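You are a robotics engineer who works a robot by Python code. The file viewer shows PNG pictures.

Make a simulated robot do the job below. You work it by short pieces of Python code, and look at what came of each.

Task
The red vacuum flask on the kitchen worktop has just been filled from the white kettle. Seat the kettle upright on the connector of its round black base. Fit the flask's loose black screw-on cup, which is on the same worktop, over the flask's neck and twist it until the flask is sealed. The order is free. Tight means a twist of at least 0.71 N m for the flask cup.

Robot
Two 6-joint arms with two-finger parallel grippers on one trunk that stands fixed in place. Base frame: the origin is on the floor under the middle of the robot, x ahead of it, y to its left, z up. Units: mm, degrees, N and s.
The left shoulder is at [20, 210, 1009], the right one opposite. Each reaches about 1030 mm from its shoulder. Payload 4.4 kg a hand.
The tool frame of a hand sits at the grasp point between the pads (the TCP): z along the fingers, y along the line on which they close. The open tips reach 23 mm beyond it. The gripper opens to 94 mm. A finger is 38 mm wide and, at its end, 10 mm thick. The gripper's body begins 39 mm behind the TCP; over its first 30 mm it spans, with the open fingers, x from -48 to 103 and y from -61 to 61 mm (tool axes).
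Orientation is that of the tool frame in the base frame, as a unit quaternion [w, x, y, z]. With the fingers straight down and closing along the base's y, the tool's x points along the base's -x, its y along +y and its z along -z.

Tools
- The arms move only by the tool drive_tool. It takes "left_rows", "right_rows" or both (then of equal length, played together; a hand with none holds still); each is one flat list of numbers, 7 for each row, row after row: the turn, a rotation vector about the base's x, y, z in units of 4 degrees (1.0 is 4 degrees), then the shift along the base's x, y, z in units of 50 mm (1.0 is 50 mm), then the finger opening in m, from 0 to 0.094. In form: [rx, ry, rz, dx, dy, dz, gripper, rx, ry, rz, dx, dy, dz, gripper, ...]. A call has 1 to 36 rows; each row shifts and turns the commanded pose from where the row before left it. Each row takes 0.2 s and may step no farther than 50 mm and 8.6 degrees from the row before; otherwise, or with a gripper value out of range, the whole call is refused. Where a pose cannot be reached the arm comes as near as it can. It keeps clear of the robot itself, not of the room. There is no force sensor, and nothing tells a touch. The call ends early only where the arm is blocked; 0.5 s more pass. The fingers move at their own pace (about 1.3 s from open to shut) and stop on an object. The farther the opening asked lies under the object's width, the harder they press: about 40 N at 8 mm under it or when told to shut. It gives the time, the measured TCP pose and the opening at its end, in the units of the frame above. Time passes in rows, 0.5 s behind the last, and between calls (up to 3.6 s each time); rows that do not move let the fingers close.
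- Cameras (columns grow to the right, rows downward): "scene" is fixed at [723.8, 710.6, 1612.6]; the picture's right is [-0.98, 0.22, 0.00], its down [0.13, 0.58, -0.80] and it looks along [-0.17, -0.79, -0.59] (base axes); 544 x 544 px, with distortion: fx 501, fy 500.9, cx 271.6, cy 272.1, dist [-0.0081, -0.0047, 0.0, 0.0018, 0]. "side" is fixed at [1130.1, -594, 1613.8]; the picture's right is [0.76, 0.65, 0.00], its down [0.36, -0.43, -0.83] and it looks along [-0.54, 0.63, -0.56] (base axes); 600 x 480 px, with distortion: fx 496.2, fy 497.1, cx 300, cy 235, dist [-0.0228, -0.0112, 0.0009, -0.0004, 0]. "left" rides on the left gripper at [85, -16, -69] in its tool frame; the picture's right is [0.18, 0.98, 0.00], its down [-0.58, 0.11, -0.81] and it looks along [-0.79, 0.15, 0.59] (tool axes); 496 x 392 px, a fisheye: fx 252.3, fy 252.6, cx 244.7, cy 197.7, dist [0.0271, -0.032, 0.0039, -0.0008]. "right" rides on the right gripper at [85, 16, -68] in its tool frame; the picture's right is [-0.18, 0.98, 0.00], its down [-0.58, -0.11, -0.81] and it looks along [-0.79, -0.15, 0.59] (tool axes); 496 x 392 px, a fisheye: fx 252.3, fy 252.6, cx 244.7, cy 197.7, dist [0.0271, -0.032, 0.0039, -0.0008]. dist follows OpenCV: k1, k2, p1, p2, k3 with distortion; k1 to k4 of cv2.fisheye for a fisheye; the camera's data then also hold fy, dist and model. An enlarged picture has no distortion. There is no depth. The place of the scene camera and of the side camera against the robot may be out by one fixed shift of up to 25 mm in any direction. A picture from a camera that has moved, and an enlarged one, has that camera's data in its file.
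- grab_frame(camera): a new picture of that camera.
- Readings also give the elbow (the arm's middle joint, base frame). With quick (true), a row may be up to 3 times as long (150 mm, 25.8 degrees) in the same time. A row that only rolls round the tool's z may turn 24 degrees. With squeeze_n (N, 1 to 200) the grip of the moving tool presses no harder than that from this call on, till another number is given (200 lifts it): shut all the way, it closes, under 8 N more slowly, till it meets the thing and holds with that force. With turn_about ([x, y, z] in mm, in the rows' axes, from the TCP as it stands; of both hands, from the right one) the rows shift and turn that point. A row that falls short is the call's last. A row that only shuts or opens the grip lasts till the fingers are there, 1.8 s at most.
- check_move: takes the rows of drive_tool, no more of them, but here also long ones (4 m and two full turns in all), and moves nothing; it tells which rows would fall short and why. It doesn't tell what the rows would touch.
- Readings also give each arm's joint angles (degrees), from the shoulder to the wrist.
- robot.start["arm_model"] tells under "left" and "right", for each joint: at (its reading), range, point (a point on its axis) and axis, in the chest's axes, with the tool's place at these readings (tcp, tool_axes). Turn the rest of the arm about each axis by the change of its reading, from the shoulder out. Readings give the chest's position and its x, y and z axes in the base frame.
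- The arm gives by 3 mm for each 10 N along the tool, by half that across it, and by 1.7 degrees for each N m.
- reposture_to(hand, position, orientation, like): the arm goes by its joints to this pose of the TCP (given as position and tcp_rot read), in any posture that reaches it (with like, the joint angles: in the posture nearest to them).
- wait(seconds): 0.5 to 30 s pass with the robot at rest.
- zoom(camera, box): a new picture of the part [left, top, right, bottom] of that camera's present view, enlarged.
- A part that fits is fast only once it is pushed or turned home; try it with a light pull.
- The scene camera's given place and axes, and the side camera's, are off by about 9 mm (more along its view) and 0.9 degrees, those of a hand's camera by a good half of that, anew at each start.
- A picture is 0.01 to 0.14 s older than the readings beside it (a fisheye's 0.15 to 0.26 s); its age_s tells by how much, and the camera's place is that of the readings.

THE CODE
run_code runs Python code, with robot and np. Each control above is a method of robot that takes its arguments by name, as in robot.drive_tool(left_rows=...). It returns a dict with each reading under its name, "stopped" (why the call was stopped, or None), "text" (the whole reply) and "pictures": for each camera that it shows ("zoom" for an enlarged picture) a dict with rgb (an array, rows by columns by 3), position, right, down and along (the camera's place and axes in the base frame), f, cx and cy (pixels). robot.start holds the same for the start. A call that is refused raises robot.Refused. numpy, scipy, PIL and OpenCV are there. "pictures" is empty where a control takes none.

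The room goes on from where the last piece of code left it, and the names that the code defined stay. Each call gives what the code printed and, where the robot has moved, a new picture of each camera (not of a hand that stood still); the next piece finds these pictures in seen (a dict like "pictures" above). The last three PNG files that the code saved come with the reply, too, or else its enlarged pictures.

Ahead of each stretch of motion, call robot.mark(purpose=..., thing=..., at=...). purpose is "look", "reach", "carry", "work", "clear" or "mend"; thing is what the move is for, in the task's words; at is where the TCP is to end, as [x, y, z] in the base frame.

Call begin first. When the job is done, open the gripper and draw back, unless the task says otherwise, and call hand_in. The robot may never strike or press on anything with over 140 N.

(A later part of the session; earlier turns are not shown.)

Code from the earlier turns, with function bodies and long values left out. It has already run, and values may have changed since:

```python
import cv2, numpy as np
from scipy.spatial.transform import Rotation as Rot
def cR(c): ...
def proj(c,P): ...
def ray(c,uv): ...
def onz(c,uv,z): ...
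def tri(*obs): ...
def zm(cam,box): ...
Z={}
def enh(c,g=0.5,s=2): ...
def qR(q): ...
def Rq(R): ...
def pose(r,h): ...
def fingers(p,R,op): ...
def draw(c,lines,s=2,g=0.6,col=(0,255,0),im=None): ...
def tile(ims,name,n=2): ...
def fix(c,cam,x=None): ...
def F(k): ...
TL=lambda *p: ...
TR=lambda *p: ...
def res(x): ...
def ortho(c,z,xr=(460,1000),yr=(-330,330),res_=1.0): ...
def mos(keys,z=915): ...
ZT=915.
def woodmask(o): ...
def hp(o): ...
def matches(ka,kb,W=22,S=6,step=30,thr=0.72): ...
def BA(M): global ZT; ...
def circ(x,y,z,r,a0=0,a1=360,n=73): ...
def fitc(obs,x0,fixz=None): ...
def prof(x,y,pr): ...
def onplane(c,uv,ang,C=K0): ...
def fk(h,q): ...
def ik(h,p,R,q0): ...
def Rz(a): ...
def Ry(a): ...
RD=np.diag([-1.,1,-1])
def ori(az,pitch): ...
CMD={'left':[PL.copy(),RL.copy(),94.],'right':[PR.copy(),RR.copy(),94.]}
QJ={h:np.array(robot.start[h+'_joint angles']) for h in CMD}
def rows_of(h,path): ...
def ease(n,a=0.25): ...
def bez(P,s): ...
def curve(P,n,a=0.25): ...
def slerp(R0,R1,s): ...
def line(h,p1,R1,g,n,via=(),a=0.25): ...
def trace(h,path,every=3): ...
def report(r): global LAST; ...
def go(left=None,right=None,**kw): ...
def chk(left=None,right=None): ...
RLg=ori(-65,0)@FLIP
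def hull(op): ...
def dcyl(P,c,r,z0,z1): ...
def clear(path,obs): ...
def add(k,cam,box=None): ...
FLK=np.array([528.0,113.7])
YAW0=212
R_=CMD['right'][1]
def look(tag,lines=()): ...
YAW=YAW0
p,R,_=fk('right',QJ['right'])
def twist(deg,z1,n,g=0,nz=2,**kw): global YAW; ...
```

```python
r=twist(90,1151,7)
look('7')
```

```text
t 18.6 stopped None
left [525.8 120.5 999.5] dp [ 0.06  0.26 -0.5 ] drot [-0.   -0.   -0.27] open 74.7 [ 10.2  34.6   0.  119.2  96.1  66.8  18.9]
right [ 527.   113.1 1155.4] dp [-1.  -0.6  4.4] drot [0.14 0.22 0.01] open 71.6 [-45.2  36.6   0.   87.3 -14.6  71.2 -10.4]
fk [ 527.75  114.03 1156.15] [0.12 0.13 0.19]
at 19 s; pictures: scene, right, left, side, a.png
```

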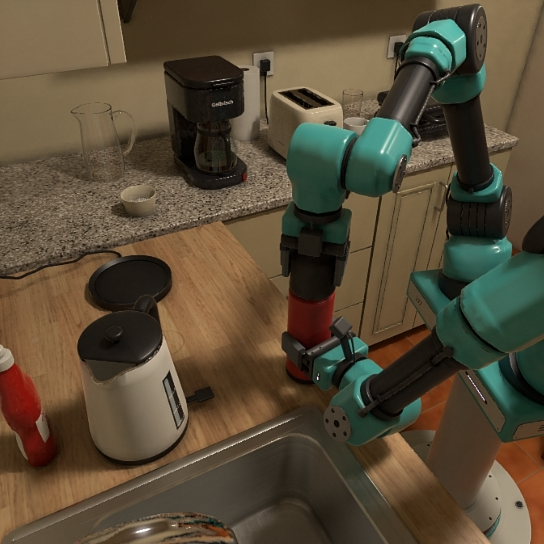

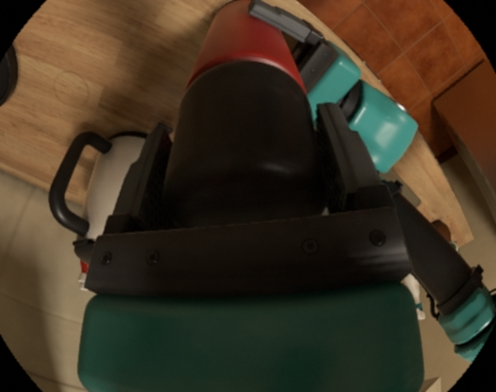

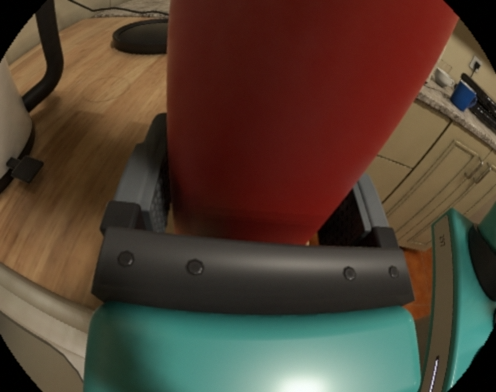

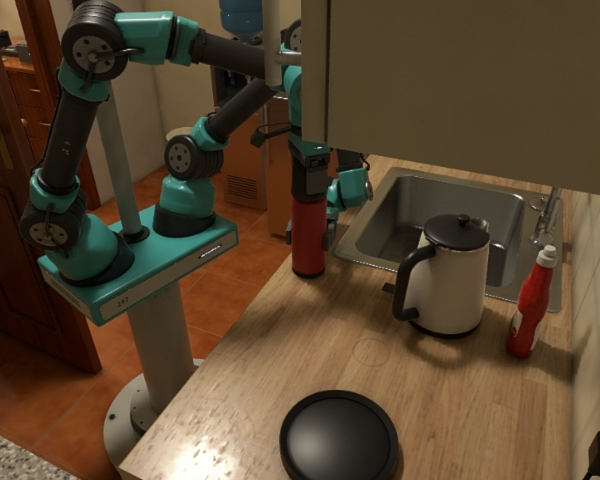

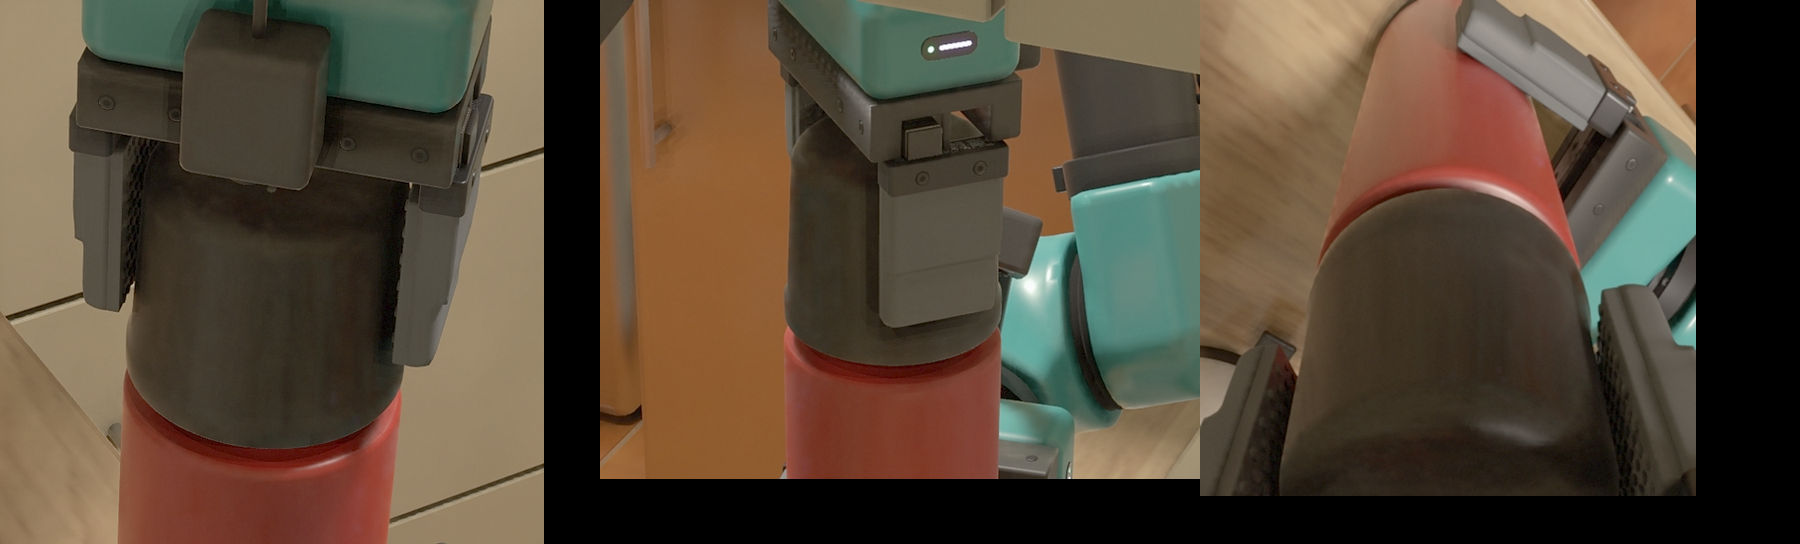

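```python
def edge(k):
    im=Z[k]['rgb'].astype(float);col=im[330:400,280:310].mean(1);d=col[:,0]-col[:,1]
    i=np.argmax(d>d[:10].mean()+6);t=d[:10].mean()+6
    return round(330+i-1+(t-d[i-1])/(d[i]-d[i-1]),2)
r=twist(90,1151,7)
look('8')
print([edge('si'+t) for t in '5678'])
```

```text
t 20.4 stopped None
left [526.2 120.2 999.7] dp [ 0.46 -0.04 -0.3 ] drot [ 0.11  0.32 -0.11] open 74.7 [ 10.1  34.6   0.  119.2  96.2  66.5  19.1]
right [ 527.5  114.2 1153.1] dp [-0.5  0.5  2.1] drot [0.5  0.11 0.34] open 71.6 [-45.1  36.7   0.   87.3 -14.4  70.9  79.3]
fk [ 528.47  114.61 1154.63] [0.4  0.19 0.35]
[np.float64(360.43), np.float64(361.05), np.float64(363.54), np.float64(367.67)]
at 20 s; pictures: scene, right, left, side, a.png
```

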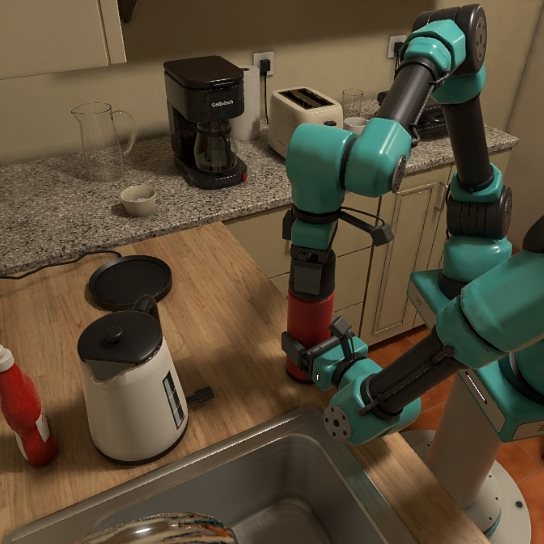

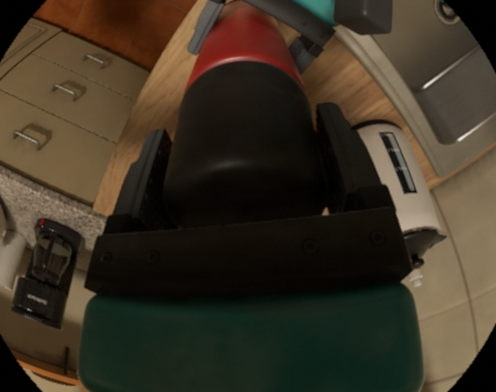

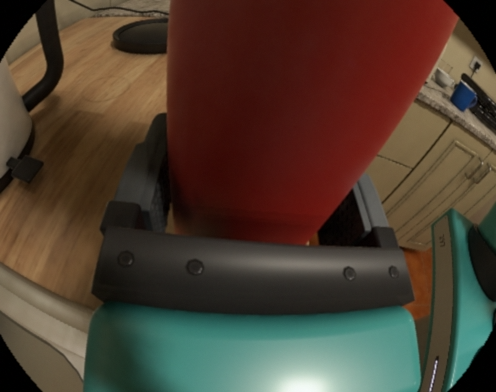

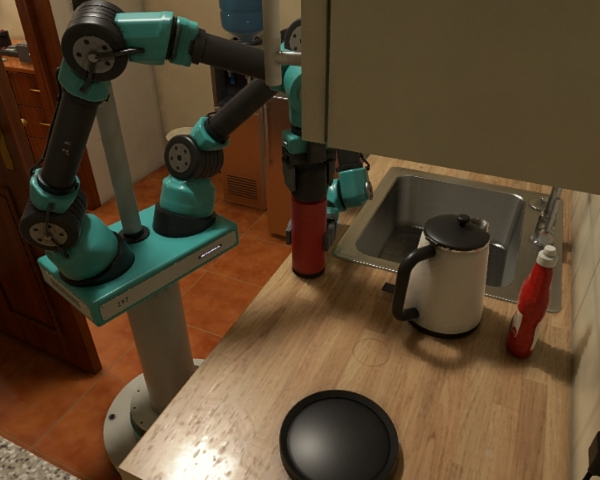

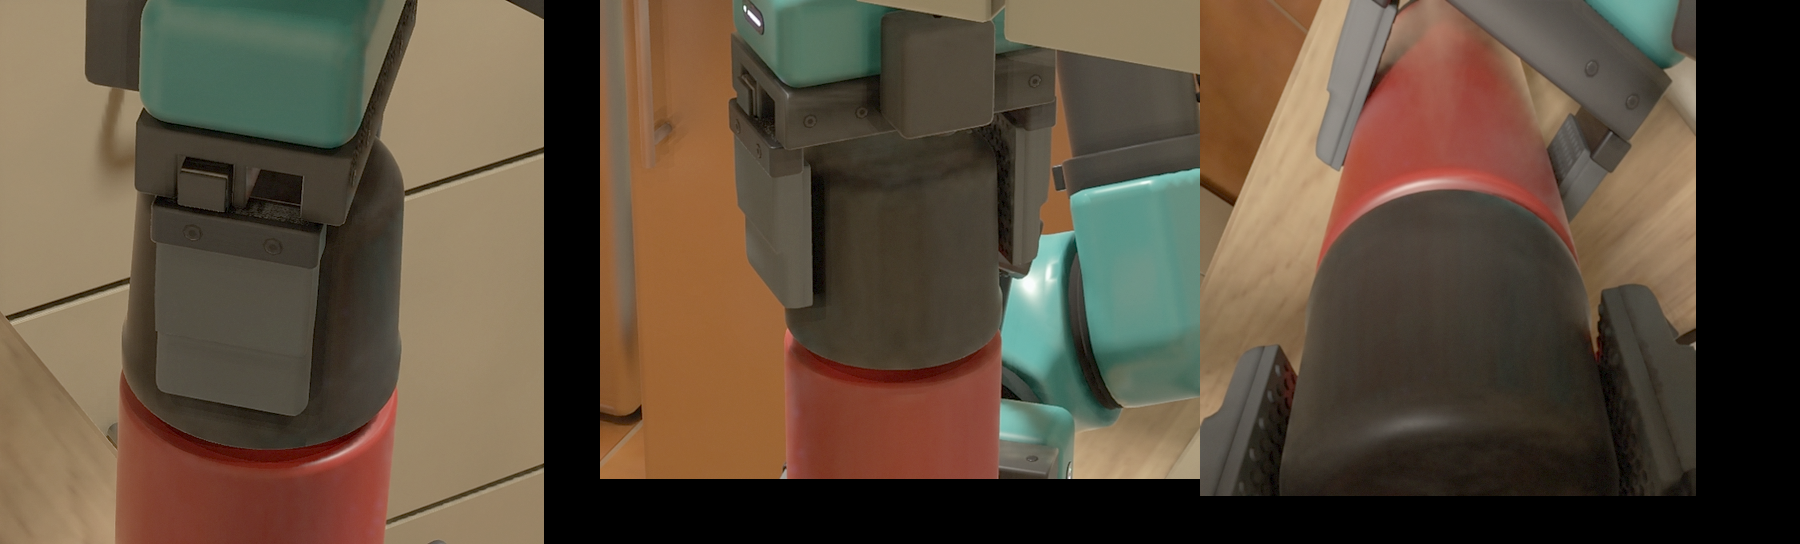

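```python
r=twist(86,1151,7)
look('9')
print([edge('si'+t) for t in '56789'])
```

```text
t 22.3 stopped None
left [525.9 120.  999.7] dp [ 0.16 -0.24 -0.3 ] drot [ 0.11  0.02 -0.15] open 74.7 [ 10.2  34.6   0.  119.2  96.1  66.6  18.8]
right [ 528.5  114.5 1153.5] dp [0.5 0.8 2.5] drot [ 0.28 -0.23  0.01] open 71.6 [-45.1  36.7   0.   87.6 -14.9  70.6 165.8]
fk [ 529.09  113.98 1153.34] [ 0.13 -0.17  0.09]
[np.float64(360.43), np.float64(361.05), np.float64(363.54), np.float64(367.67), np.float64(369.45)]
at 22 s; pictures: scene, right, left, side, a.png
```

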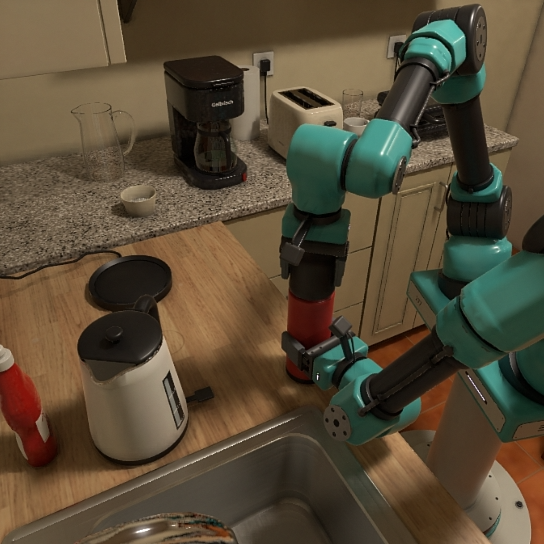

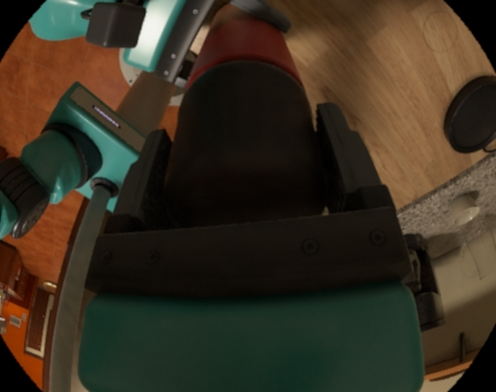

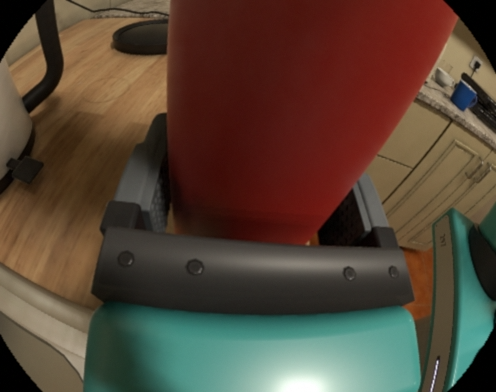

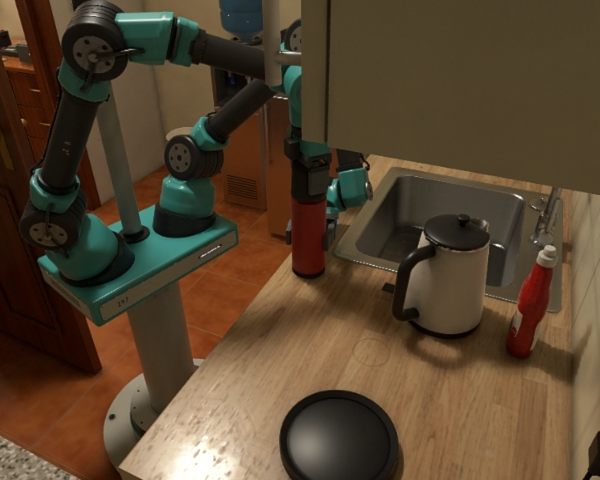

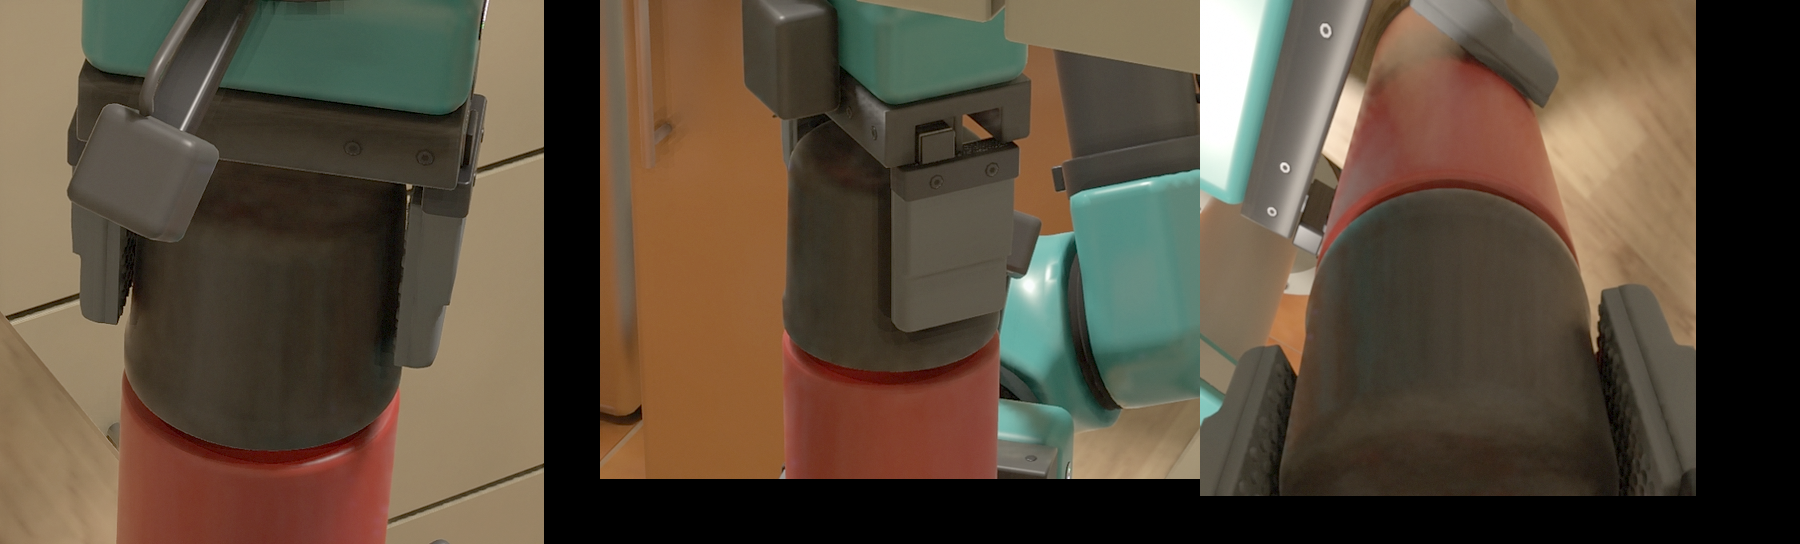

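```python
p0=CMD['right'][0].copy()
path=[(p0,Rz(YAW)@RD,86)]+[(p0,Rz(YAW+290*a)@RD,86) for a in ease(15,0.15)]
path+=[(p0,Rz(YAW+290)@RD,0)]
robot.mark(purpose='work',thing="flask's screw-on cup",at=[528,114,1149])
r=go(None,path,squeeze_n=20);YAW+=290
r=twist(70,1148.5,6,nz=1)
look('10')
print([edge('si'+t) for t in ['5','6','7','8','9','10']])
```

```text
t 27.2 stopped None
left [525.9 120.3 999.6] dp [ 0.16  0.06 -0.4 ] drot [-0.   -0.   -0.18] open 74.7 [ 10.2  34.7   0.  119.2  96.3  66.8  18.7]
right [ 527.9  113.4 1149.1] dp [-0.1 -0.3 -1.9] drot [-0.11  0.12  0.22] open 72.9 [ -45.1   36.9    0.    87.7  -14.9   70.7 -124.2]
t 29.3 stopped None
left [526.2 120.1 999.4] dp [ 0.46 -0.14 -0.6 ] drot [-0.07  0.04 -1.5 ] open 72.9 [ 10.1  34.8   0.  118.4  94.6  67.1  20. ]
right [ 527.5  113.  1149.3] dp [-0.5 -0.7  0.8] drot [-0.23 -0.11  1.66] open 73.1 [-45.1  36.8   0.   88.  -15.   70.4 -55.6]
fk [ 528.14  113.92 1149.97] [-0.12 -0.03  1.64]
[np.float64(360.43), np.float64(361.05), np.float64(363.54), np.float64(367.67), np.float64(369.45), np.float64(367.1)]
at 29 s; pictures: scene, right, left, side, a.png
```

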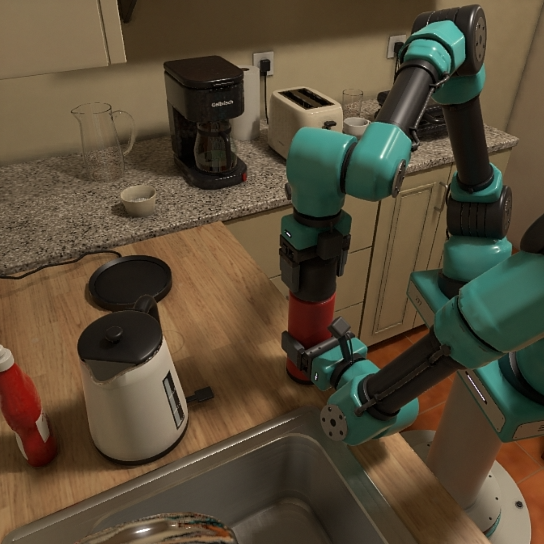

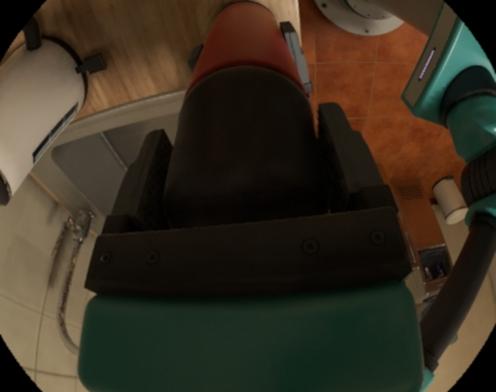

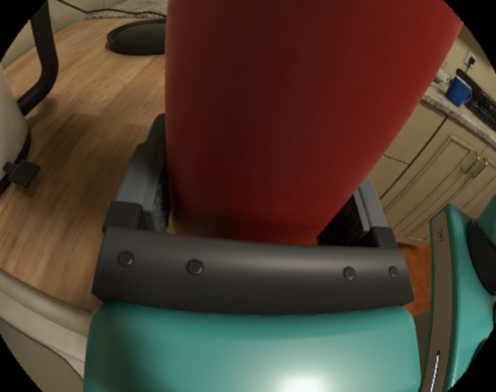

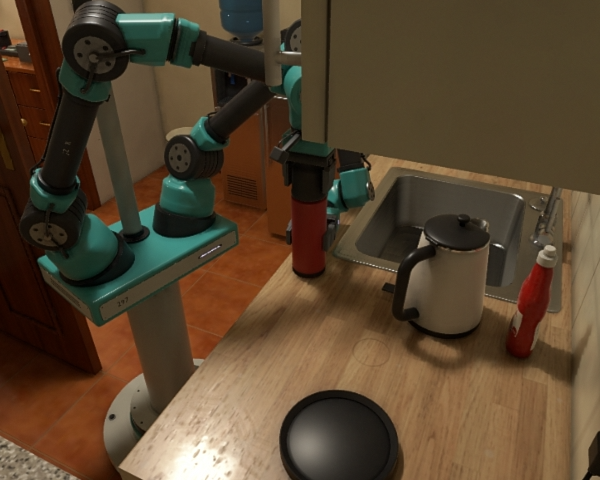

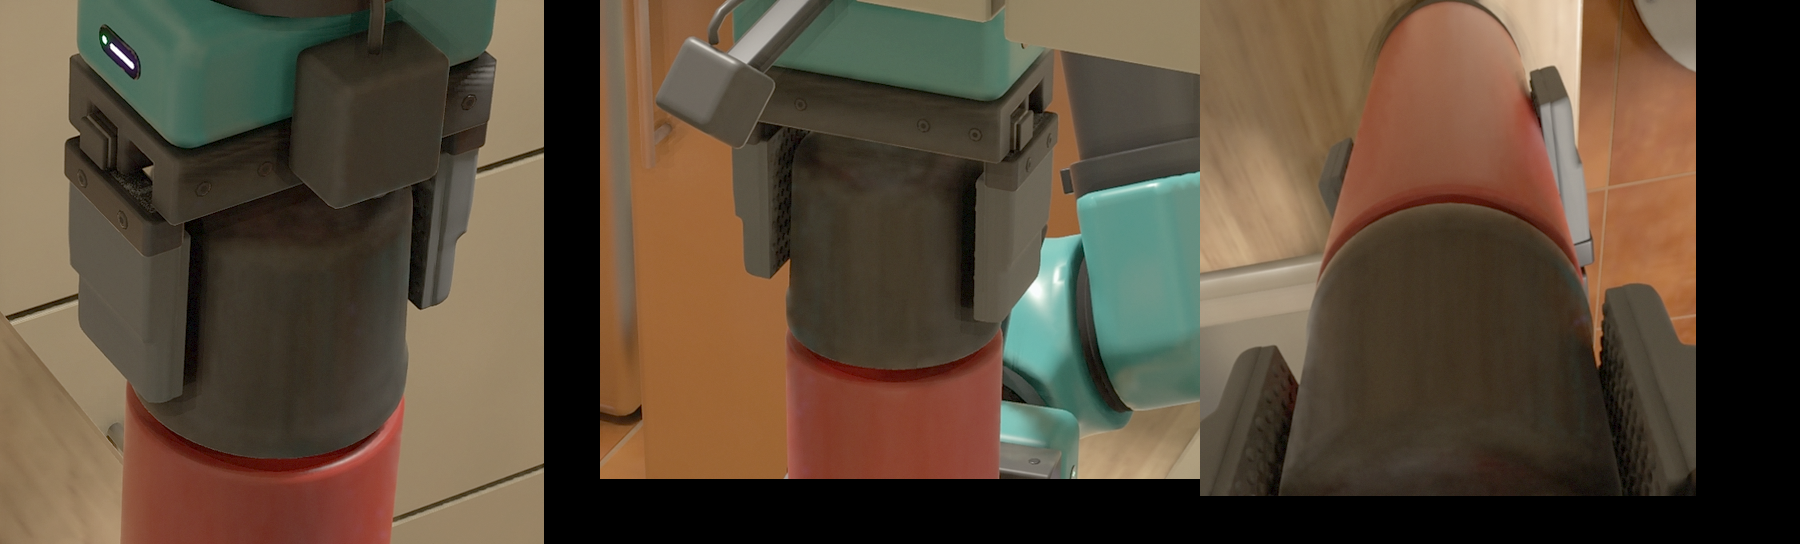

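```python
p0=CMD['right'][0].copy()
path=[(p0,Rz(YAW-a)@RD,0) for a in(0.5,2,4,6,8)]
r=go(None,path,squeeze_n=35);YAW-=8
p,R,_=fk('right',QJ['right']);print('fk',p,np.degrees(Rot.from_matrix(R@CMD['right'][1].T).as_rotvec()))
look('11')
```

```text
t 30.6 stopped None
left [526.1 120.5 999.3] dp [ 0.36  0.26 -0.7 ] drot [-0.05  0.22 -2.51] open 73.4 [ 10.   34.9   0.  118.   93.6  67.3  20.8]
right [ 527.1  113.3 1149.1] dp [-0.9 -0.4  0.6] drot [-0.16 -0.01  2.71] open 72.9 [-45.1  36.8   0.   88.  -15.   70.4 -48.6]
fk [ 528.14  113.92 1149.97] [-0.12 -0.03  2.64]
at 31 s; pictures: scene, right, left, side, a.png
```

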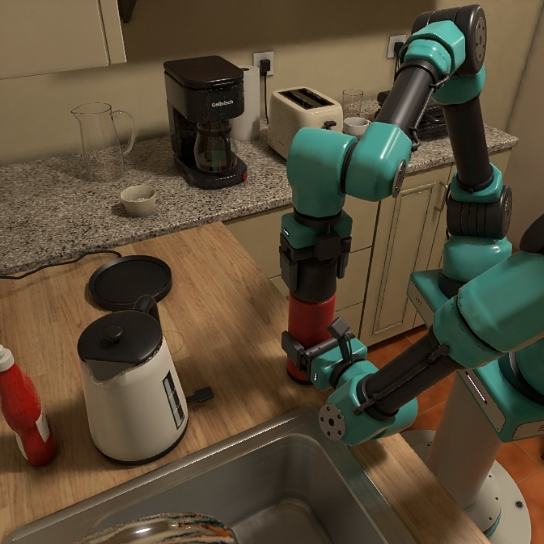

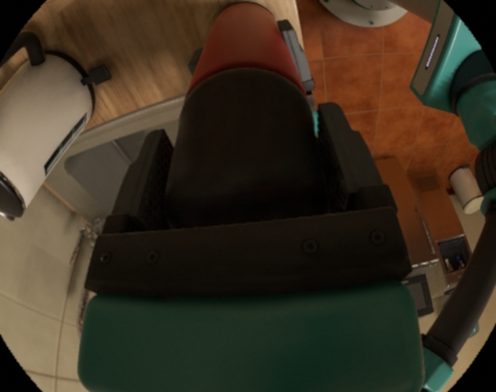

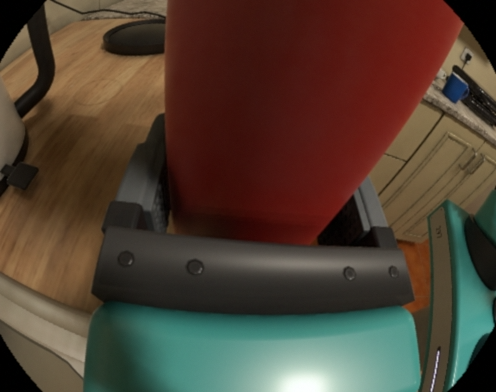

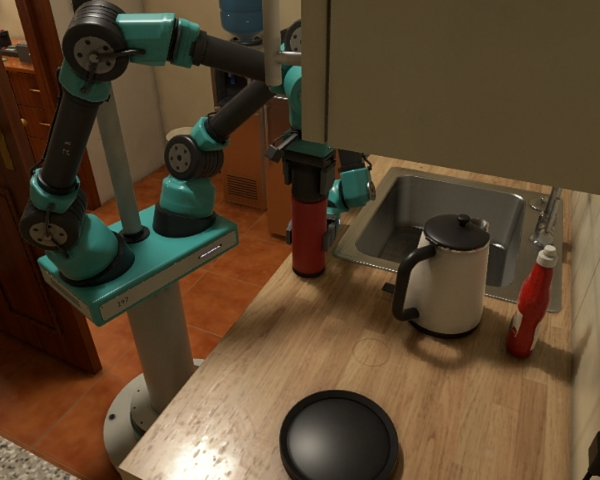

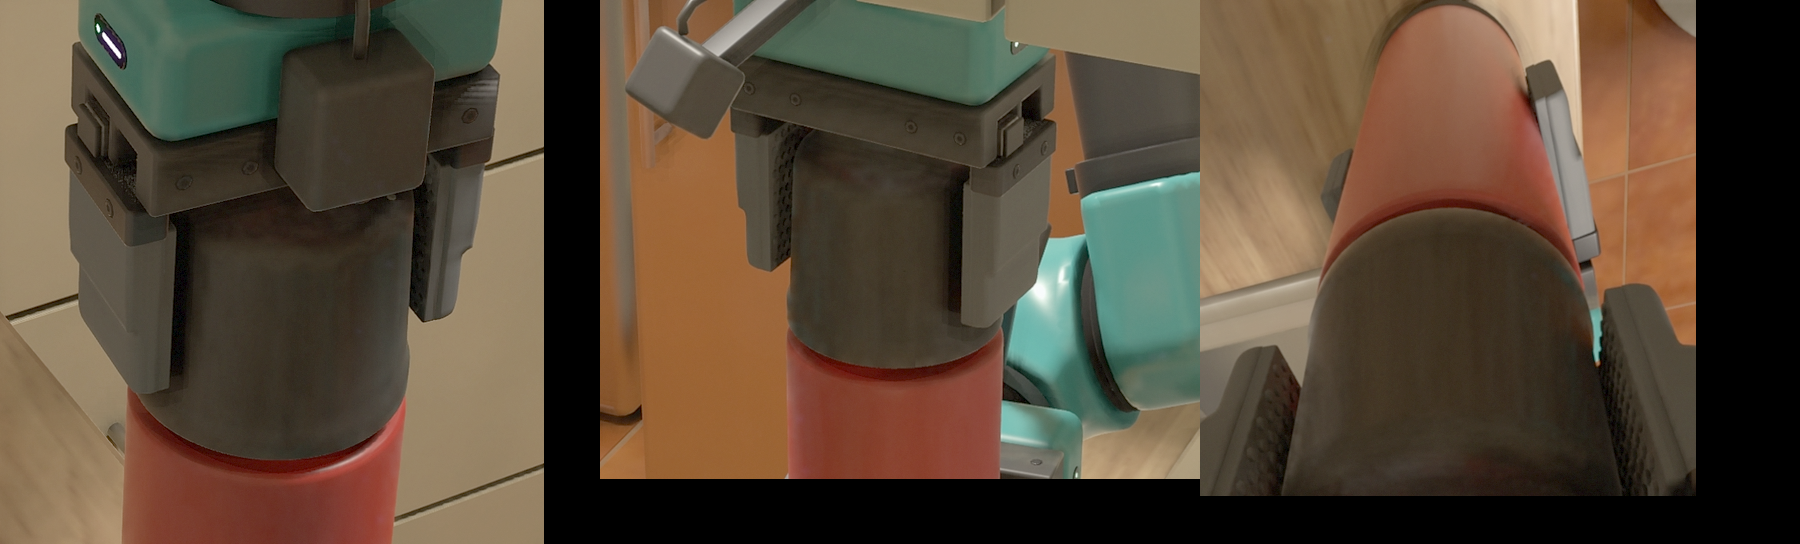

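```python
bs=fitc([('sc_b',[(46,280),(497,210),(320,109),(230,379),(150,150),(100,350),(450,140)]),('si_b',[(44,310),(558,330),(297,85),(130,145),(480,160)]),('r_b',[(67,325),(366,287),(238,191),(197,421),(120,398),(300,388)])],[847,-197,933,90])
kb=fitc([('sc_k',[(255,510),(200,497),(320,493),(370,452)]),('si_k',[(290,445),(230,434),(350,433),(385,408)]),('l_k',[(255,104),(200,112),(310,122),(345,160)])],[815,175,915,75])
kt=fitc([('si_k',[(219,125),(270,178),(340,187),(400,172),(417,150)]),('sc_k',[(131,240),(325,215),(300,268)]),('l_k',[(170,320),(215,316),(270,330),(303,358)])],[826,177,1110,60])
K0=(kb[:2]+kt[:2])/2
for ang in (252,252.5,253):
    print(ang,[onplane(F('si_h'),uv,ang,K0).round() for uv in[(312,115),(250,128),(205,160),(178,215),(153,380),(170,410),(237,398)]])
    print('   ',[onplane(F('r_h'),uv,ang,K0).round() for uv in[(198,357),(165,358),(135,354),(105,330),(60,270),(72,257),(96,256)]])
HA=252.5;uH=np.array([np.cos(np.radians(HA)),np.sin(np.radians(HA))]);H0=K0+122*uH;print('H0',H0)
BS=bs[:2]
for az,pi in[(42,30),(47,35),(52,35),(60,35),(72,35)]:
    R=ori(az,pi);q=QJ['right'].copy();p0,R0,_=CMD['right'];p=np.r_[H0,1025]
    for s in np.linspace(0,1,12): q,e=ik('right',p0+(p-60*R[:,2]-p0)*s,slerp(R0,R,s),q)
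    out=[q.round()]
    for pp in(p,p+[0,0,50],p+np.r_[(BS-K0)/2,50],p+np.r_[BS-K0,16]):
        q,e=ik('right',pp,R,q);out.append(q.round())
    print(az,pi,*out,sep='\n   ')
```

```text
[ 849.84 -200.83  931.12   89.51] rms 1.26
[826.95 177.32 911.75  78.21] rms 1.11
[ 827.17  176.37 1102.09   59.34] rms 1.23
252 [array([  54., 1086.]), array([  88., 1093.]), array([ 110., 1086.]), array([ 120., 1063.]), array([122., 978.]), array([110., 956.]), array([ 70., 943.])]
    [array([  50., 1083.]), array([  84., 1089.]), array([ 110., 1088.]), array([ 122., 1060.]), array([125., 978.]), array([101., 953.]), array([ 72., 946.])]
252.5 [array([  55., 1087.]), array([  89., 1093.]), array([ 111., 1087.]), array([ 121., 1064.]), array([123., 979.]), array([111., 957.]), array([ 71., 944.])]
    [array([  50., 1083.]), array([  83., 1088.]), array([ 108., 1086.]), array([ 121., 1059.]), array([123., 976.]), array([100., 952.]), array([ 71., 945.])]
253 [array([  55., 1087.]), array([  90., 1094.]), array([ 112., 1088.]), array([ 123., 1065.]), array([124., 981.]), array([112., 958.]), array([ 72., 945.])]
    [array([  49., 1082.]), array([  81., 1087.]), array([ 107., 1085.]), array([ 119., 1058.]), array([122., 974.]), array([ 98., 950.]), array([ 70., 944.])]
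H0 [790.37  60.49]
42
   30
   [-19.  43.   0.  83.  53.  10. -80.]
   [-20.  51.   0.  75.  47.  10. -73.]
   [-23.  48.   0.  75.  31.  11. -55.]
   [ -7.  41.   0.  75.  45.  24. -78.]
   [  9.  43.   0.  66.  47.  40. -87.]
47
   35
   [-20.  44.   0.  81.  33.  16. -62.]
   [-21.  51.   0.  74.  31.  16. -59.]
   [-23.  48.   0.  73.  22.  19. -49.]
   [ -8.  42.   0.  73.  34.  31. -70.]
   [  8.  44.   0.  63.  38.  46. -82.]
52
   35
   [-19.  45.   0.  78.  36.  22. -69.]
   [-20.  52.   0.  71.  35.  22. -67.]
   [-22.  49.   0.  70.  28.  24. -58.]
   [ -7.  43.   0.  70.  36.  37. -74.]
   [  9.  46.   0.  59.  38.  52. -84.]
60
   35
   [-17.  46.   0.  73.  38.  32. -76.]
   [-19.  53.   0.  67.  38.  31. -74.]
   [-20.  50.   0.  65.  33.  34. -67.]
   [ -6.  45.   0.  65.  36.  46. -79.]
   [  9.  48.   0.  53.  37.  61. -87.]
72
   35
   [-15.  50.   0.  65.  38.  47. -82.]
   [-17.  56.   0.  60.  38.  45. -81.]
   [-18.  53.   0.  58.  35.  48. -76.]
   [ -5.  49.   0.  57.  36.  60. -85.]
   [ 10.  53.   0.  42.  36.  76. -91.]
at 31 s; pictures: none, as the robot has not moved
```

```python
RK=ori(49,35);pK=np.r_[H0,1030]-7*RK[:,2];pKpre=pK-55*RK[:,2];print(pK,pKpre)
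HC=np.array([[55,1085],[86,1091],[100,1090],[110,1086],[118,1075],[121.5,1061],[122,1040],[122,1020],[122.5,1000],[123,978],[117,964],[106,955],[71,945]],float)
def hpts(K=K0,dz=0): return np.c_[K+HC[:,:1]*uH,HC[:,1]+dz]
def hull(op):
    P=[]
    for x in np.linspace(-19,19,5):
        for s in(-1,1):
            for z in np.linspace(-35,23,7):
                for y in(op/2,op/2+(10 if z>5 else 15)): P.append([x,s*y,z])
    for x in np.linspace(-26,26,5):
        for y in np.linspace(-55,55,12):
            for z in(-39,-69,-100): P.append([x,y,z])
    for x in(-48,-37,50,67,85,103):
        for y in np.linspace(-36,36,7):
            for z in(-39,-69,-100): P.append([x,y,z])
    for a in np.radians(np.arange(0,360,20)):
        for z in(-120,-150,-180,-220): P.append([65*np.cos(a),65*np.sin(a),z])
    return np.array(P)
OB={'flask':(FLK,38,ZT,1175),'kettle':(K0,72,ZT,1136),'base':(BS,90,ZT,932),'top':(np.array([700,0]),2000,0,ZT)}
p0,R0,_=CMD['right'];n=24
up=[(p0+[0,0,z],R0,94) for z in(5,18,38)]
P=[p0+[0,0,38],p0+[0,0,140],[650,-10,1230],pKpre-70*RK[:,2],pKpre]
ss=np.linspace(0,1,400);C=np.array([bez(P,s) for s in ss]);L=np.r_[0,np.cumsum(np.linalg.norm(np.diff(C,axis=0),axis=1))]
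m=18;v=np.minimum(1,(m-np.arange(m))/5.5);e=np.cumsum(v)/v.sum()
sm=lambda t: t*t*(3-2*t)
Rp=up+[(bez(P,np.interp(x*L[-1],L,ss)),slerp(R0,RK,sm((i+1)/m)),94 if i<8 else 60) for i,x in enumerate(e)]
trace('right',Rp,2);clear(Rp,OB)
for p,R,g in(Rp[-1],(pK,RK,60)):
    print('handle clearance',np.linalg.norm((p+hull(g)@R.T)[:,None]-hpts()[None],axis=2).min()-12)
clear([(pK,RK,60)],OB)
pl=CMD['left'][0];pLend=pl-130*RLg[:,2]+[0,0,40]
Lp=[(pl,RLg,94)]*5+line('left',pLend,RLg,94,10,via=[pl-90*RLg[:,2]]);Lp+=[Lp[-1]]*(len(Rp)-len(Lp))
trace('left',Lp,4);chk(Lp,Rp)
```

```text
[ 786.61   56.16 1034.02] [ 757.05   22.16 1065.56]
right max step 23.18501226320069 6.005522165081559
0 [ 528.  114. 1154.] [-45.  37.   0.  88. -15.  71. -46.] 0.0 elb [ 240. -122. 1415.] wr [ 528.  114. 1330.]
2 [ 528.  114. 1186.] [-46.  36.   0.  84. -14.  75. -47.] 0.0 elb [ 235. -123. 1418.] wr [ 528.  114. 1363.]
4 [ 542.  101. 1227.] [-45.  35.   0.  78. -13.  80. -48.] 0.0 elb [ 234. -132. 1420.] wr [ 540.   95. 1404.]
6 [ 575.   71. 1233.] [-41.  34.   0.  76. -12.  77. -48.] 0.0 elb [ 245. -152. 1417.] wr [ 568.   50. 1409.]
8 [ 610.   45. 1219.] [-36.  34.   0.  77.  -9.  69. -48.] 0.0 elb [ 257. -174. 1413.] wr [ 593.    3. 1390.]
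10 [ 644.   24. 1194.] [-31.  33.   0.  80.  -5.  58. -47.] 0.0 elb [ 269. -193. 1407.] wr [ 613.  -40. 1357.]
12 [ 675.    9. 1164.] [-27.  34.   0.  82.   1.  46. -47.] 0.0 elb [ 283. -208. 1398.] wr [ 628.  -74. 1313.]
14 [ 706.    2. 1130.] [-24.  36.   0.  83.   9.  35. -50.] 0.0 elb [ 303. -215. 1384.] wr [ 640.  -95. 1263.]
16 [ 733.    5. 1095.] [-21.  39.   0.  83.  19.  26. -55.] 0.0 elb [ 327. -213. 1365.] wr [ 652. -100. 1213.]
18 [ 750.   15. 1074.] [-20.  42.   0.  81.  29.  21. -61.] 0.0 elb [ 344. -208. 1349.] wr [ 659.  -93. 1179.]
20 [ 757.   22. 1066.] [-20.  44.   0.  80.  34.  19. -64.] 0.0 elb [ 351. -204. 1342.] wr [ 662.  -87. 1167.]
flask [8, 8, 8, 12, 28, 34, 33, 28, 24, 31, 47, 77, 90, 101, 114, 126, 132, 133, 132, 131, 131]
kettle [171, 173, 177, 180, 178, 170, 160, 149, 139, 131, 123, 123, 117, 113, 110, 105, 92, 81, 71, 64, 61]
base [366, 376, 388, 398, 399, 388, 372, 352, 332, 311, 289, 267, 241, 214, 188, 163, 142, 128, 120, 117, 115]
top [220, 233, 253, 276, 292, 298, 295, 288, 277, 264, 250, 236, 220, 203, 178, 154, 132, 115, 104, 96, 93]
handle clearance 25.399488946731836
handle clearance 11.331650798092738
flask [130]
kettle [16]
base [108]
top [62]
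left max step 17.69108376597213 0.0
0 [ 526.  120. 1000.] [ 10.  35.   0. 119.  96.  67.  19.] 0.0 elb [ 315.  384. 1330.] wr [ 451.  281. 1000.]
4 [ 526.  120. 1000.] [ 10.  35.   0. 119.  96.  67.  19.] 0.0 elb [ 315.  384. 1330.] wr [ 451.  281. 1000.]
8 [ 504.  167. 1004.] [ 16.  31.   0. 121.  91.  69.  20.] 0.0 elb [ 289.  409. 1338.] wr [ 429.  328. 1004.]
12 [ 476.  226. 1029.] [ 22.  25.   0. 122.  84.  72.  26.] 0.0 elb [ 240.  431. 1361.] wr [ 401.  387. 1029.]
16 [ 471.  238. 1040.] [ 23.  23.   0. 122.  82.  73.  28.] 0.0 elb [ 225.  432. 1369.] wr [ 396.  398. 1040.]
20 [ 471.  238. 1040.] [ 23.  23.   0. 122.  82.  73.  28.] 0.0 elb [ 225.  432. 1369.] wr [ 396.  398. 1040.]
every row is in reach
at 31 s; pictures: scene, side
```

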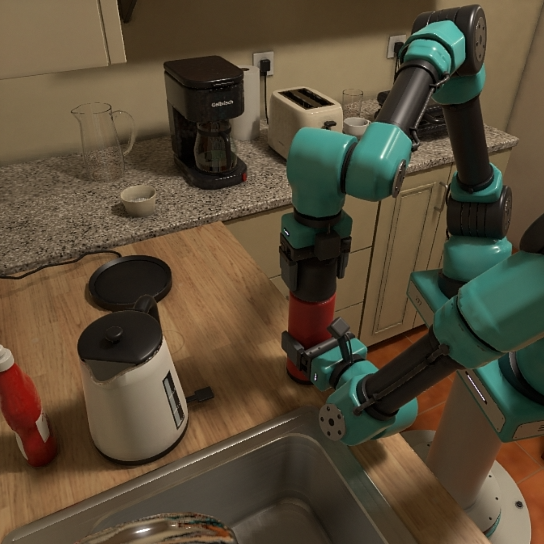

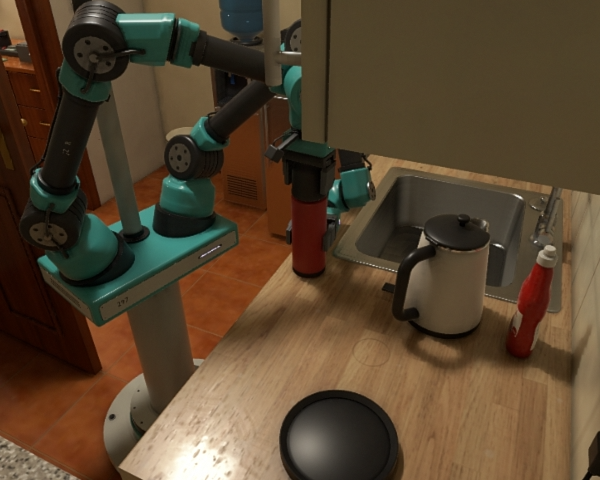

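```python
robot.mark(purpose='clear',thing="flask's screw-on cup",at=[528,114,1149])
r=go(None,[(p0,R0,94)],squeeze_n=200)
robot.mark(purpose='reach',thing="white kettle",at=[float(v) for v in pK.round()])
r=go(Lp,Rp)
add('sc12','scene',[268,225,359,316]);add('si12','side',[260,140,360,220]);add('r12','right',[130,60,360,260]);add('si12k','side',[340,205,490,340]);add('sc12k','scene',[100,250,230,380])
FG=fingers(*pose(r,'right'),r['right_opening'])
kl=[hpts()]+prof(*K0,[(912,78.2),(1102,59.3)])
tile([draw(F('sc12'),[],1),draw(F('si12'),[],1),draw(F('r12'),kl,1),draw(F('si12k'),kl+FG,1),draw(F('sc12k'),kl+FG,1)],'a.png',3)
```

```text
t 31.3 stopped None
left [526.4 120.4 999.2] dp [ 0.66  0.16 -0.8 ] drot [-0.02  0.11  0.29] open 72.8 [ 10.2  34.7   0.  119.3  96.6  66.6  18.5]
right [ 528.4  113.1 1146.3] dp [ 0.4 -0.6 -2.2] drot [-0.16 -0.01  0.19] open 93.8 [-45.   36.9   0.   88.1 -15.   70.3 -46.1]
t 35.9 stopped None
left [ 471.1  238.2 1039.4] dp [ 0.3   0.14 -0.6 ] drot [-0.07  0.04 -0.11] open 94.1 [ 22.6  23.2   0.  121.7  82.3  73.2  28.2]
right [ 756.3   21.6 1065.1] dp [-0.75 -0.56 -0.46] drot [0.18 0.09 0.01] open 59.7 [-19.8  43.6   0.   80.   33.6  19.1 -63.9]
at 36 s; pictures: scene, right, left, side, a.png
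```

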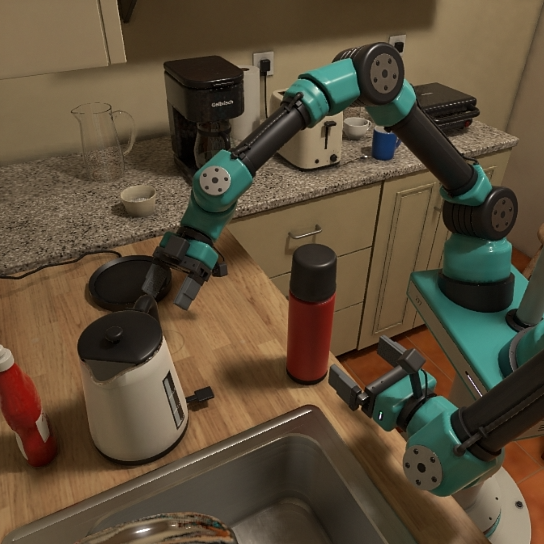

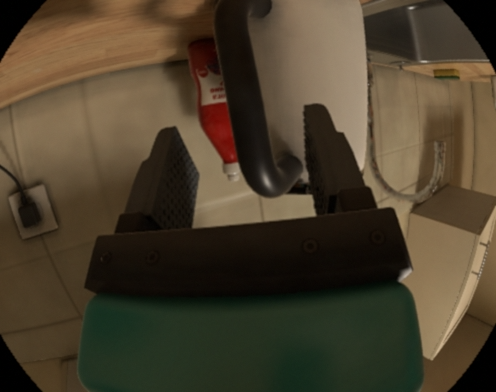

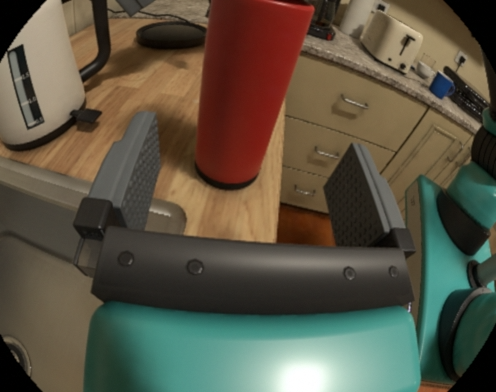

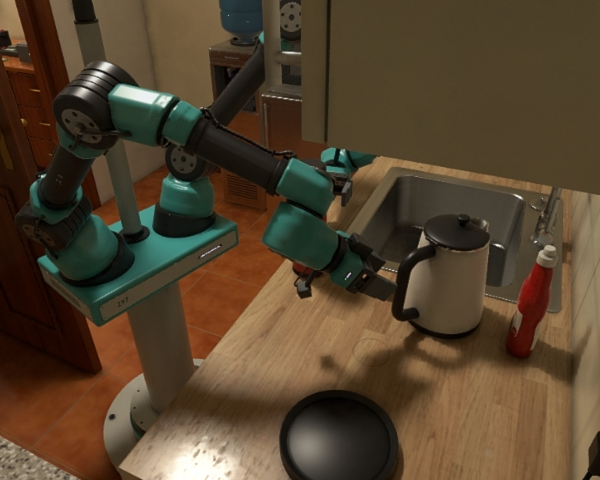

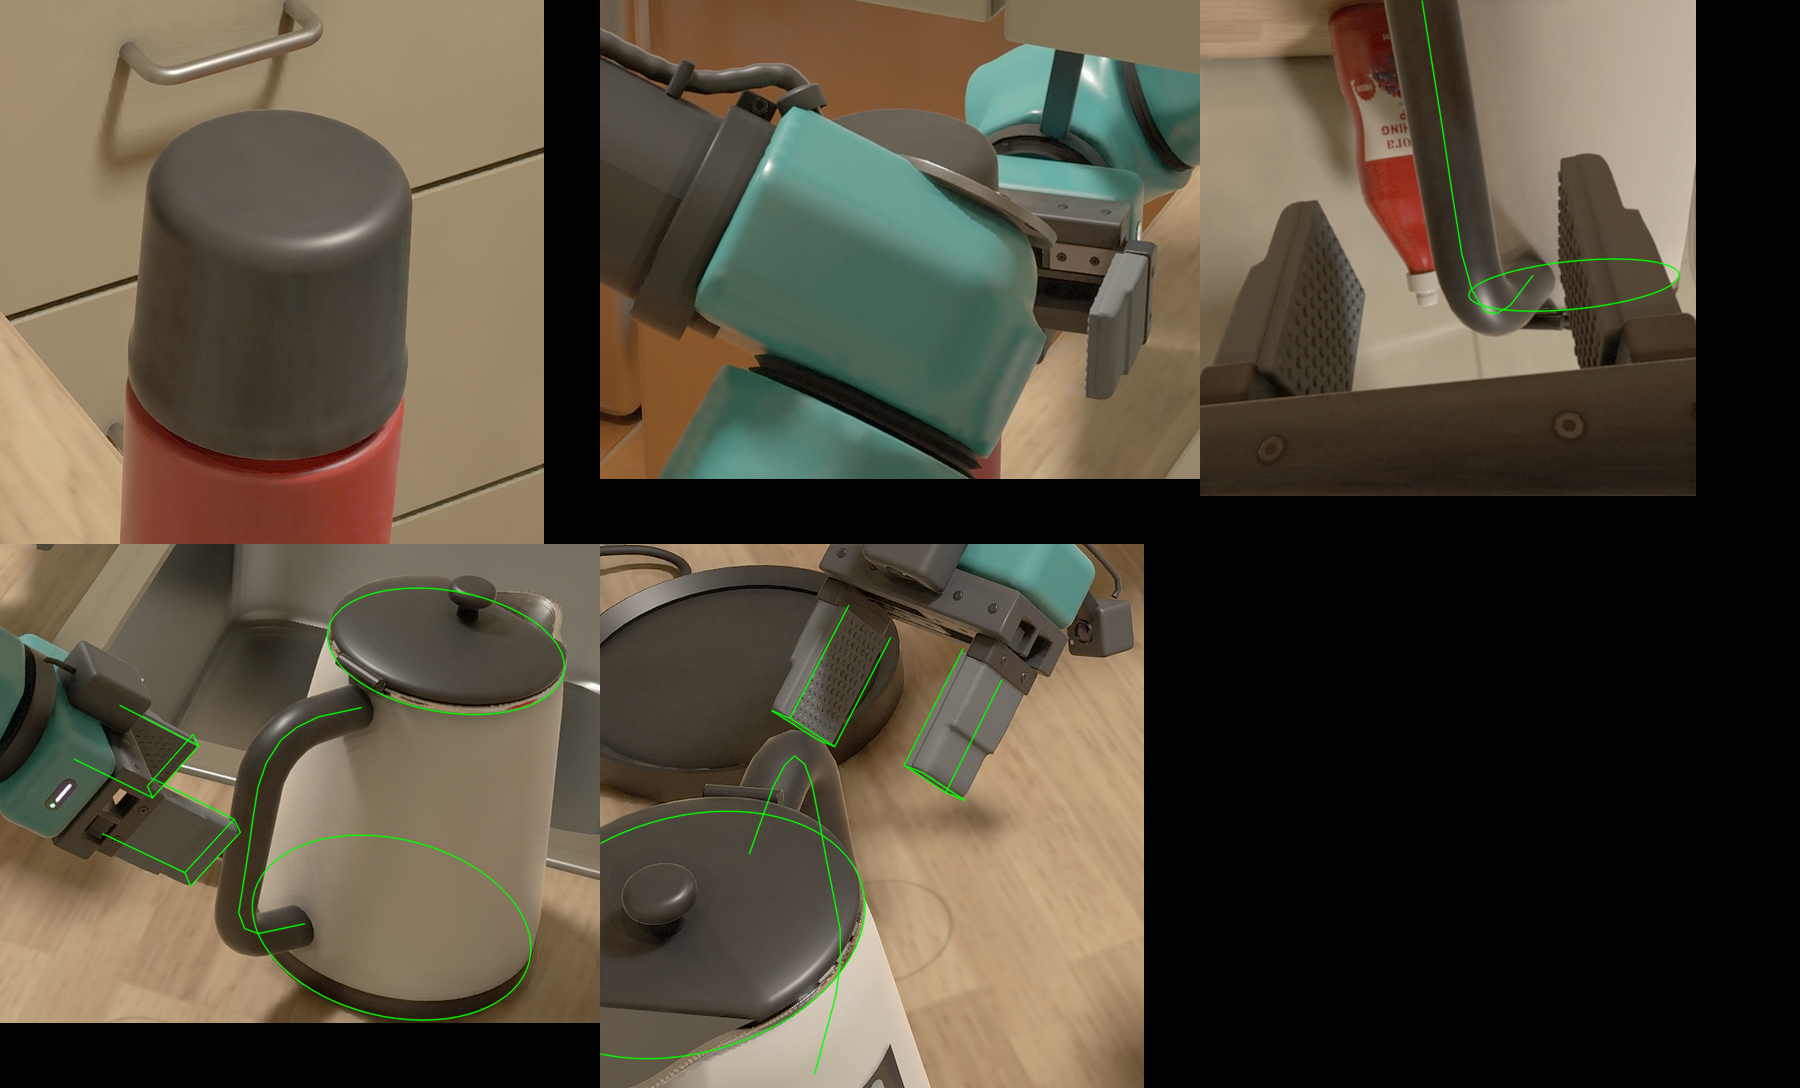

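```python
Rp=line('right',pK,RK,60,6);Rp+=[(pK,RK,60),(pK,RK,0)]
r=go(None,Rp)
RG=r
add('si13k','side',[340,190,500,345]);add('sc13k','scene',[50,270,250,470]);add('r13','right')
tile([draw(F('si13k'),kl,1),draw(F('sc13k'),kl,1)],'a.png',2)
```

```text
t 38.4 stopped None
left [ 471.   238.4 1039.4] dp [ 0.2   0.34 -0.6 ] drot [-0.07  0.04 -0.11] open 94.1 [ 22.6  23.2   0.  121.7  82.3  73.2  28.2]
right [ 787.3   56.  1032.5] dp [ 0.69 -0.16 -1.52] drot [-0.81 -0.59  0.33] open 23.0 [-20.9  50.2   0.   73.8  31.2  18.  -61.9]
at 38 s; pictures: scene, right, left, side, a.png
```

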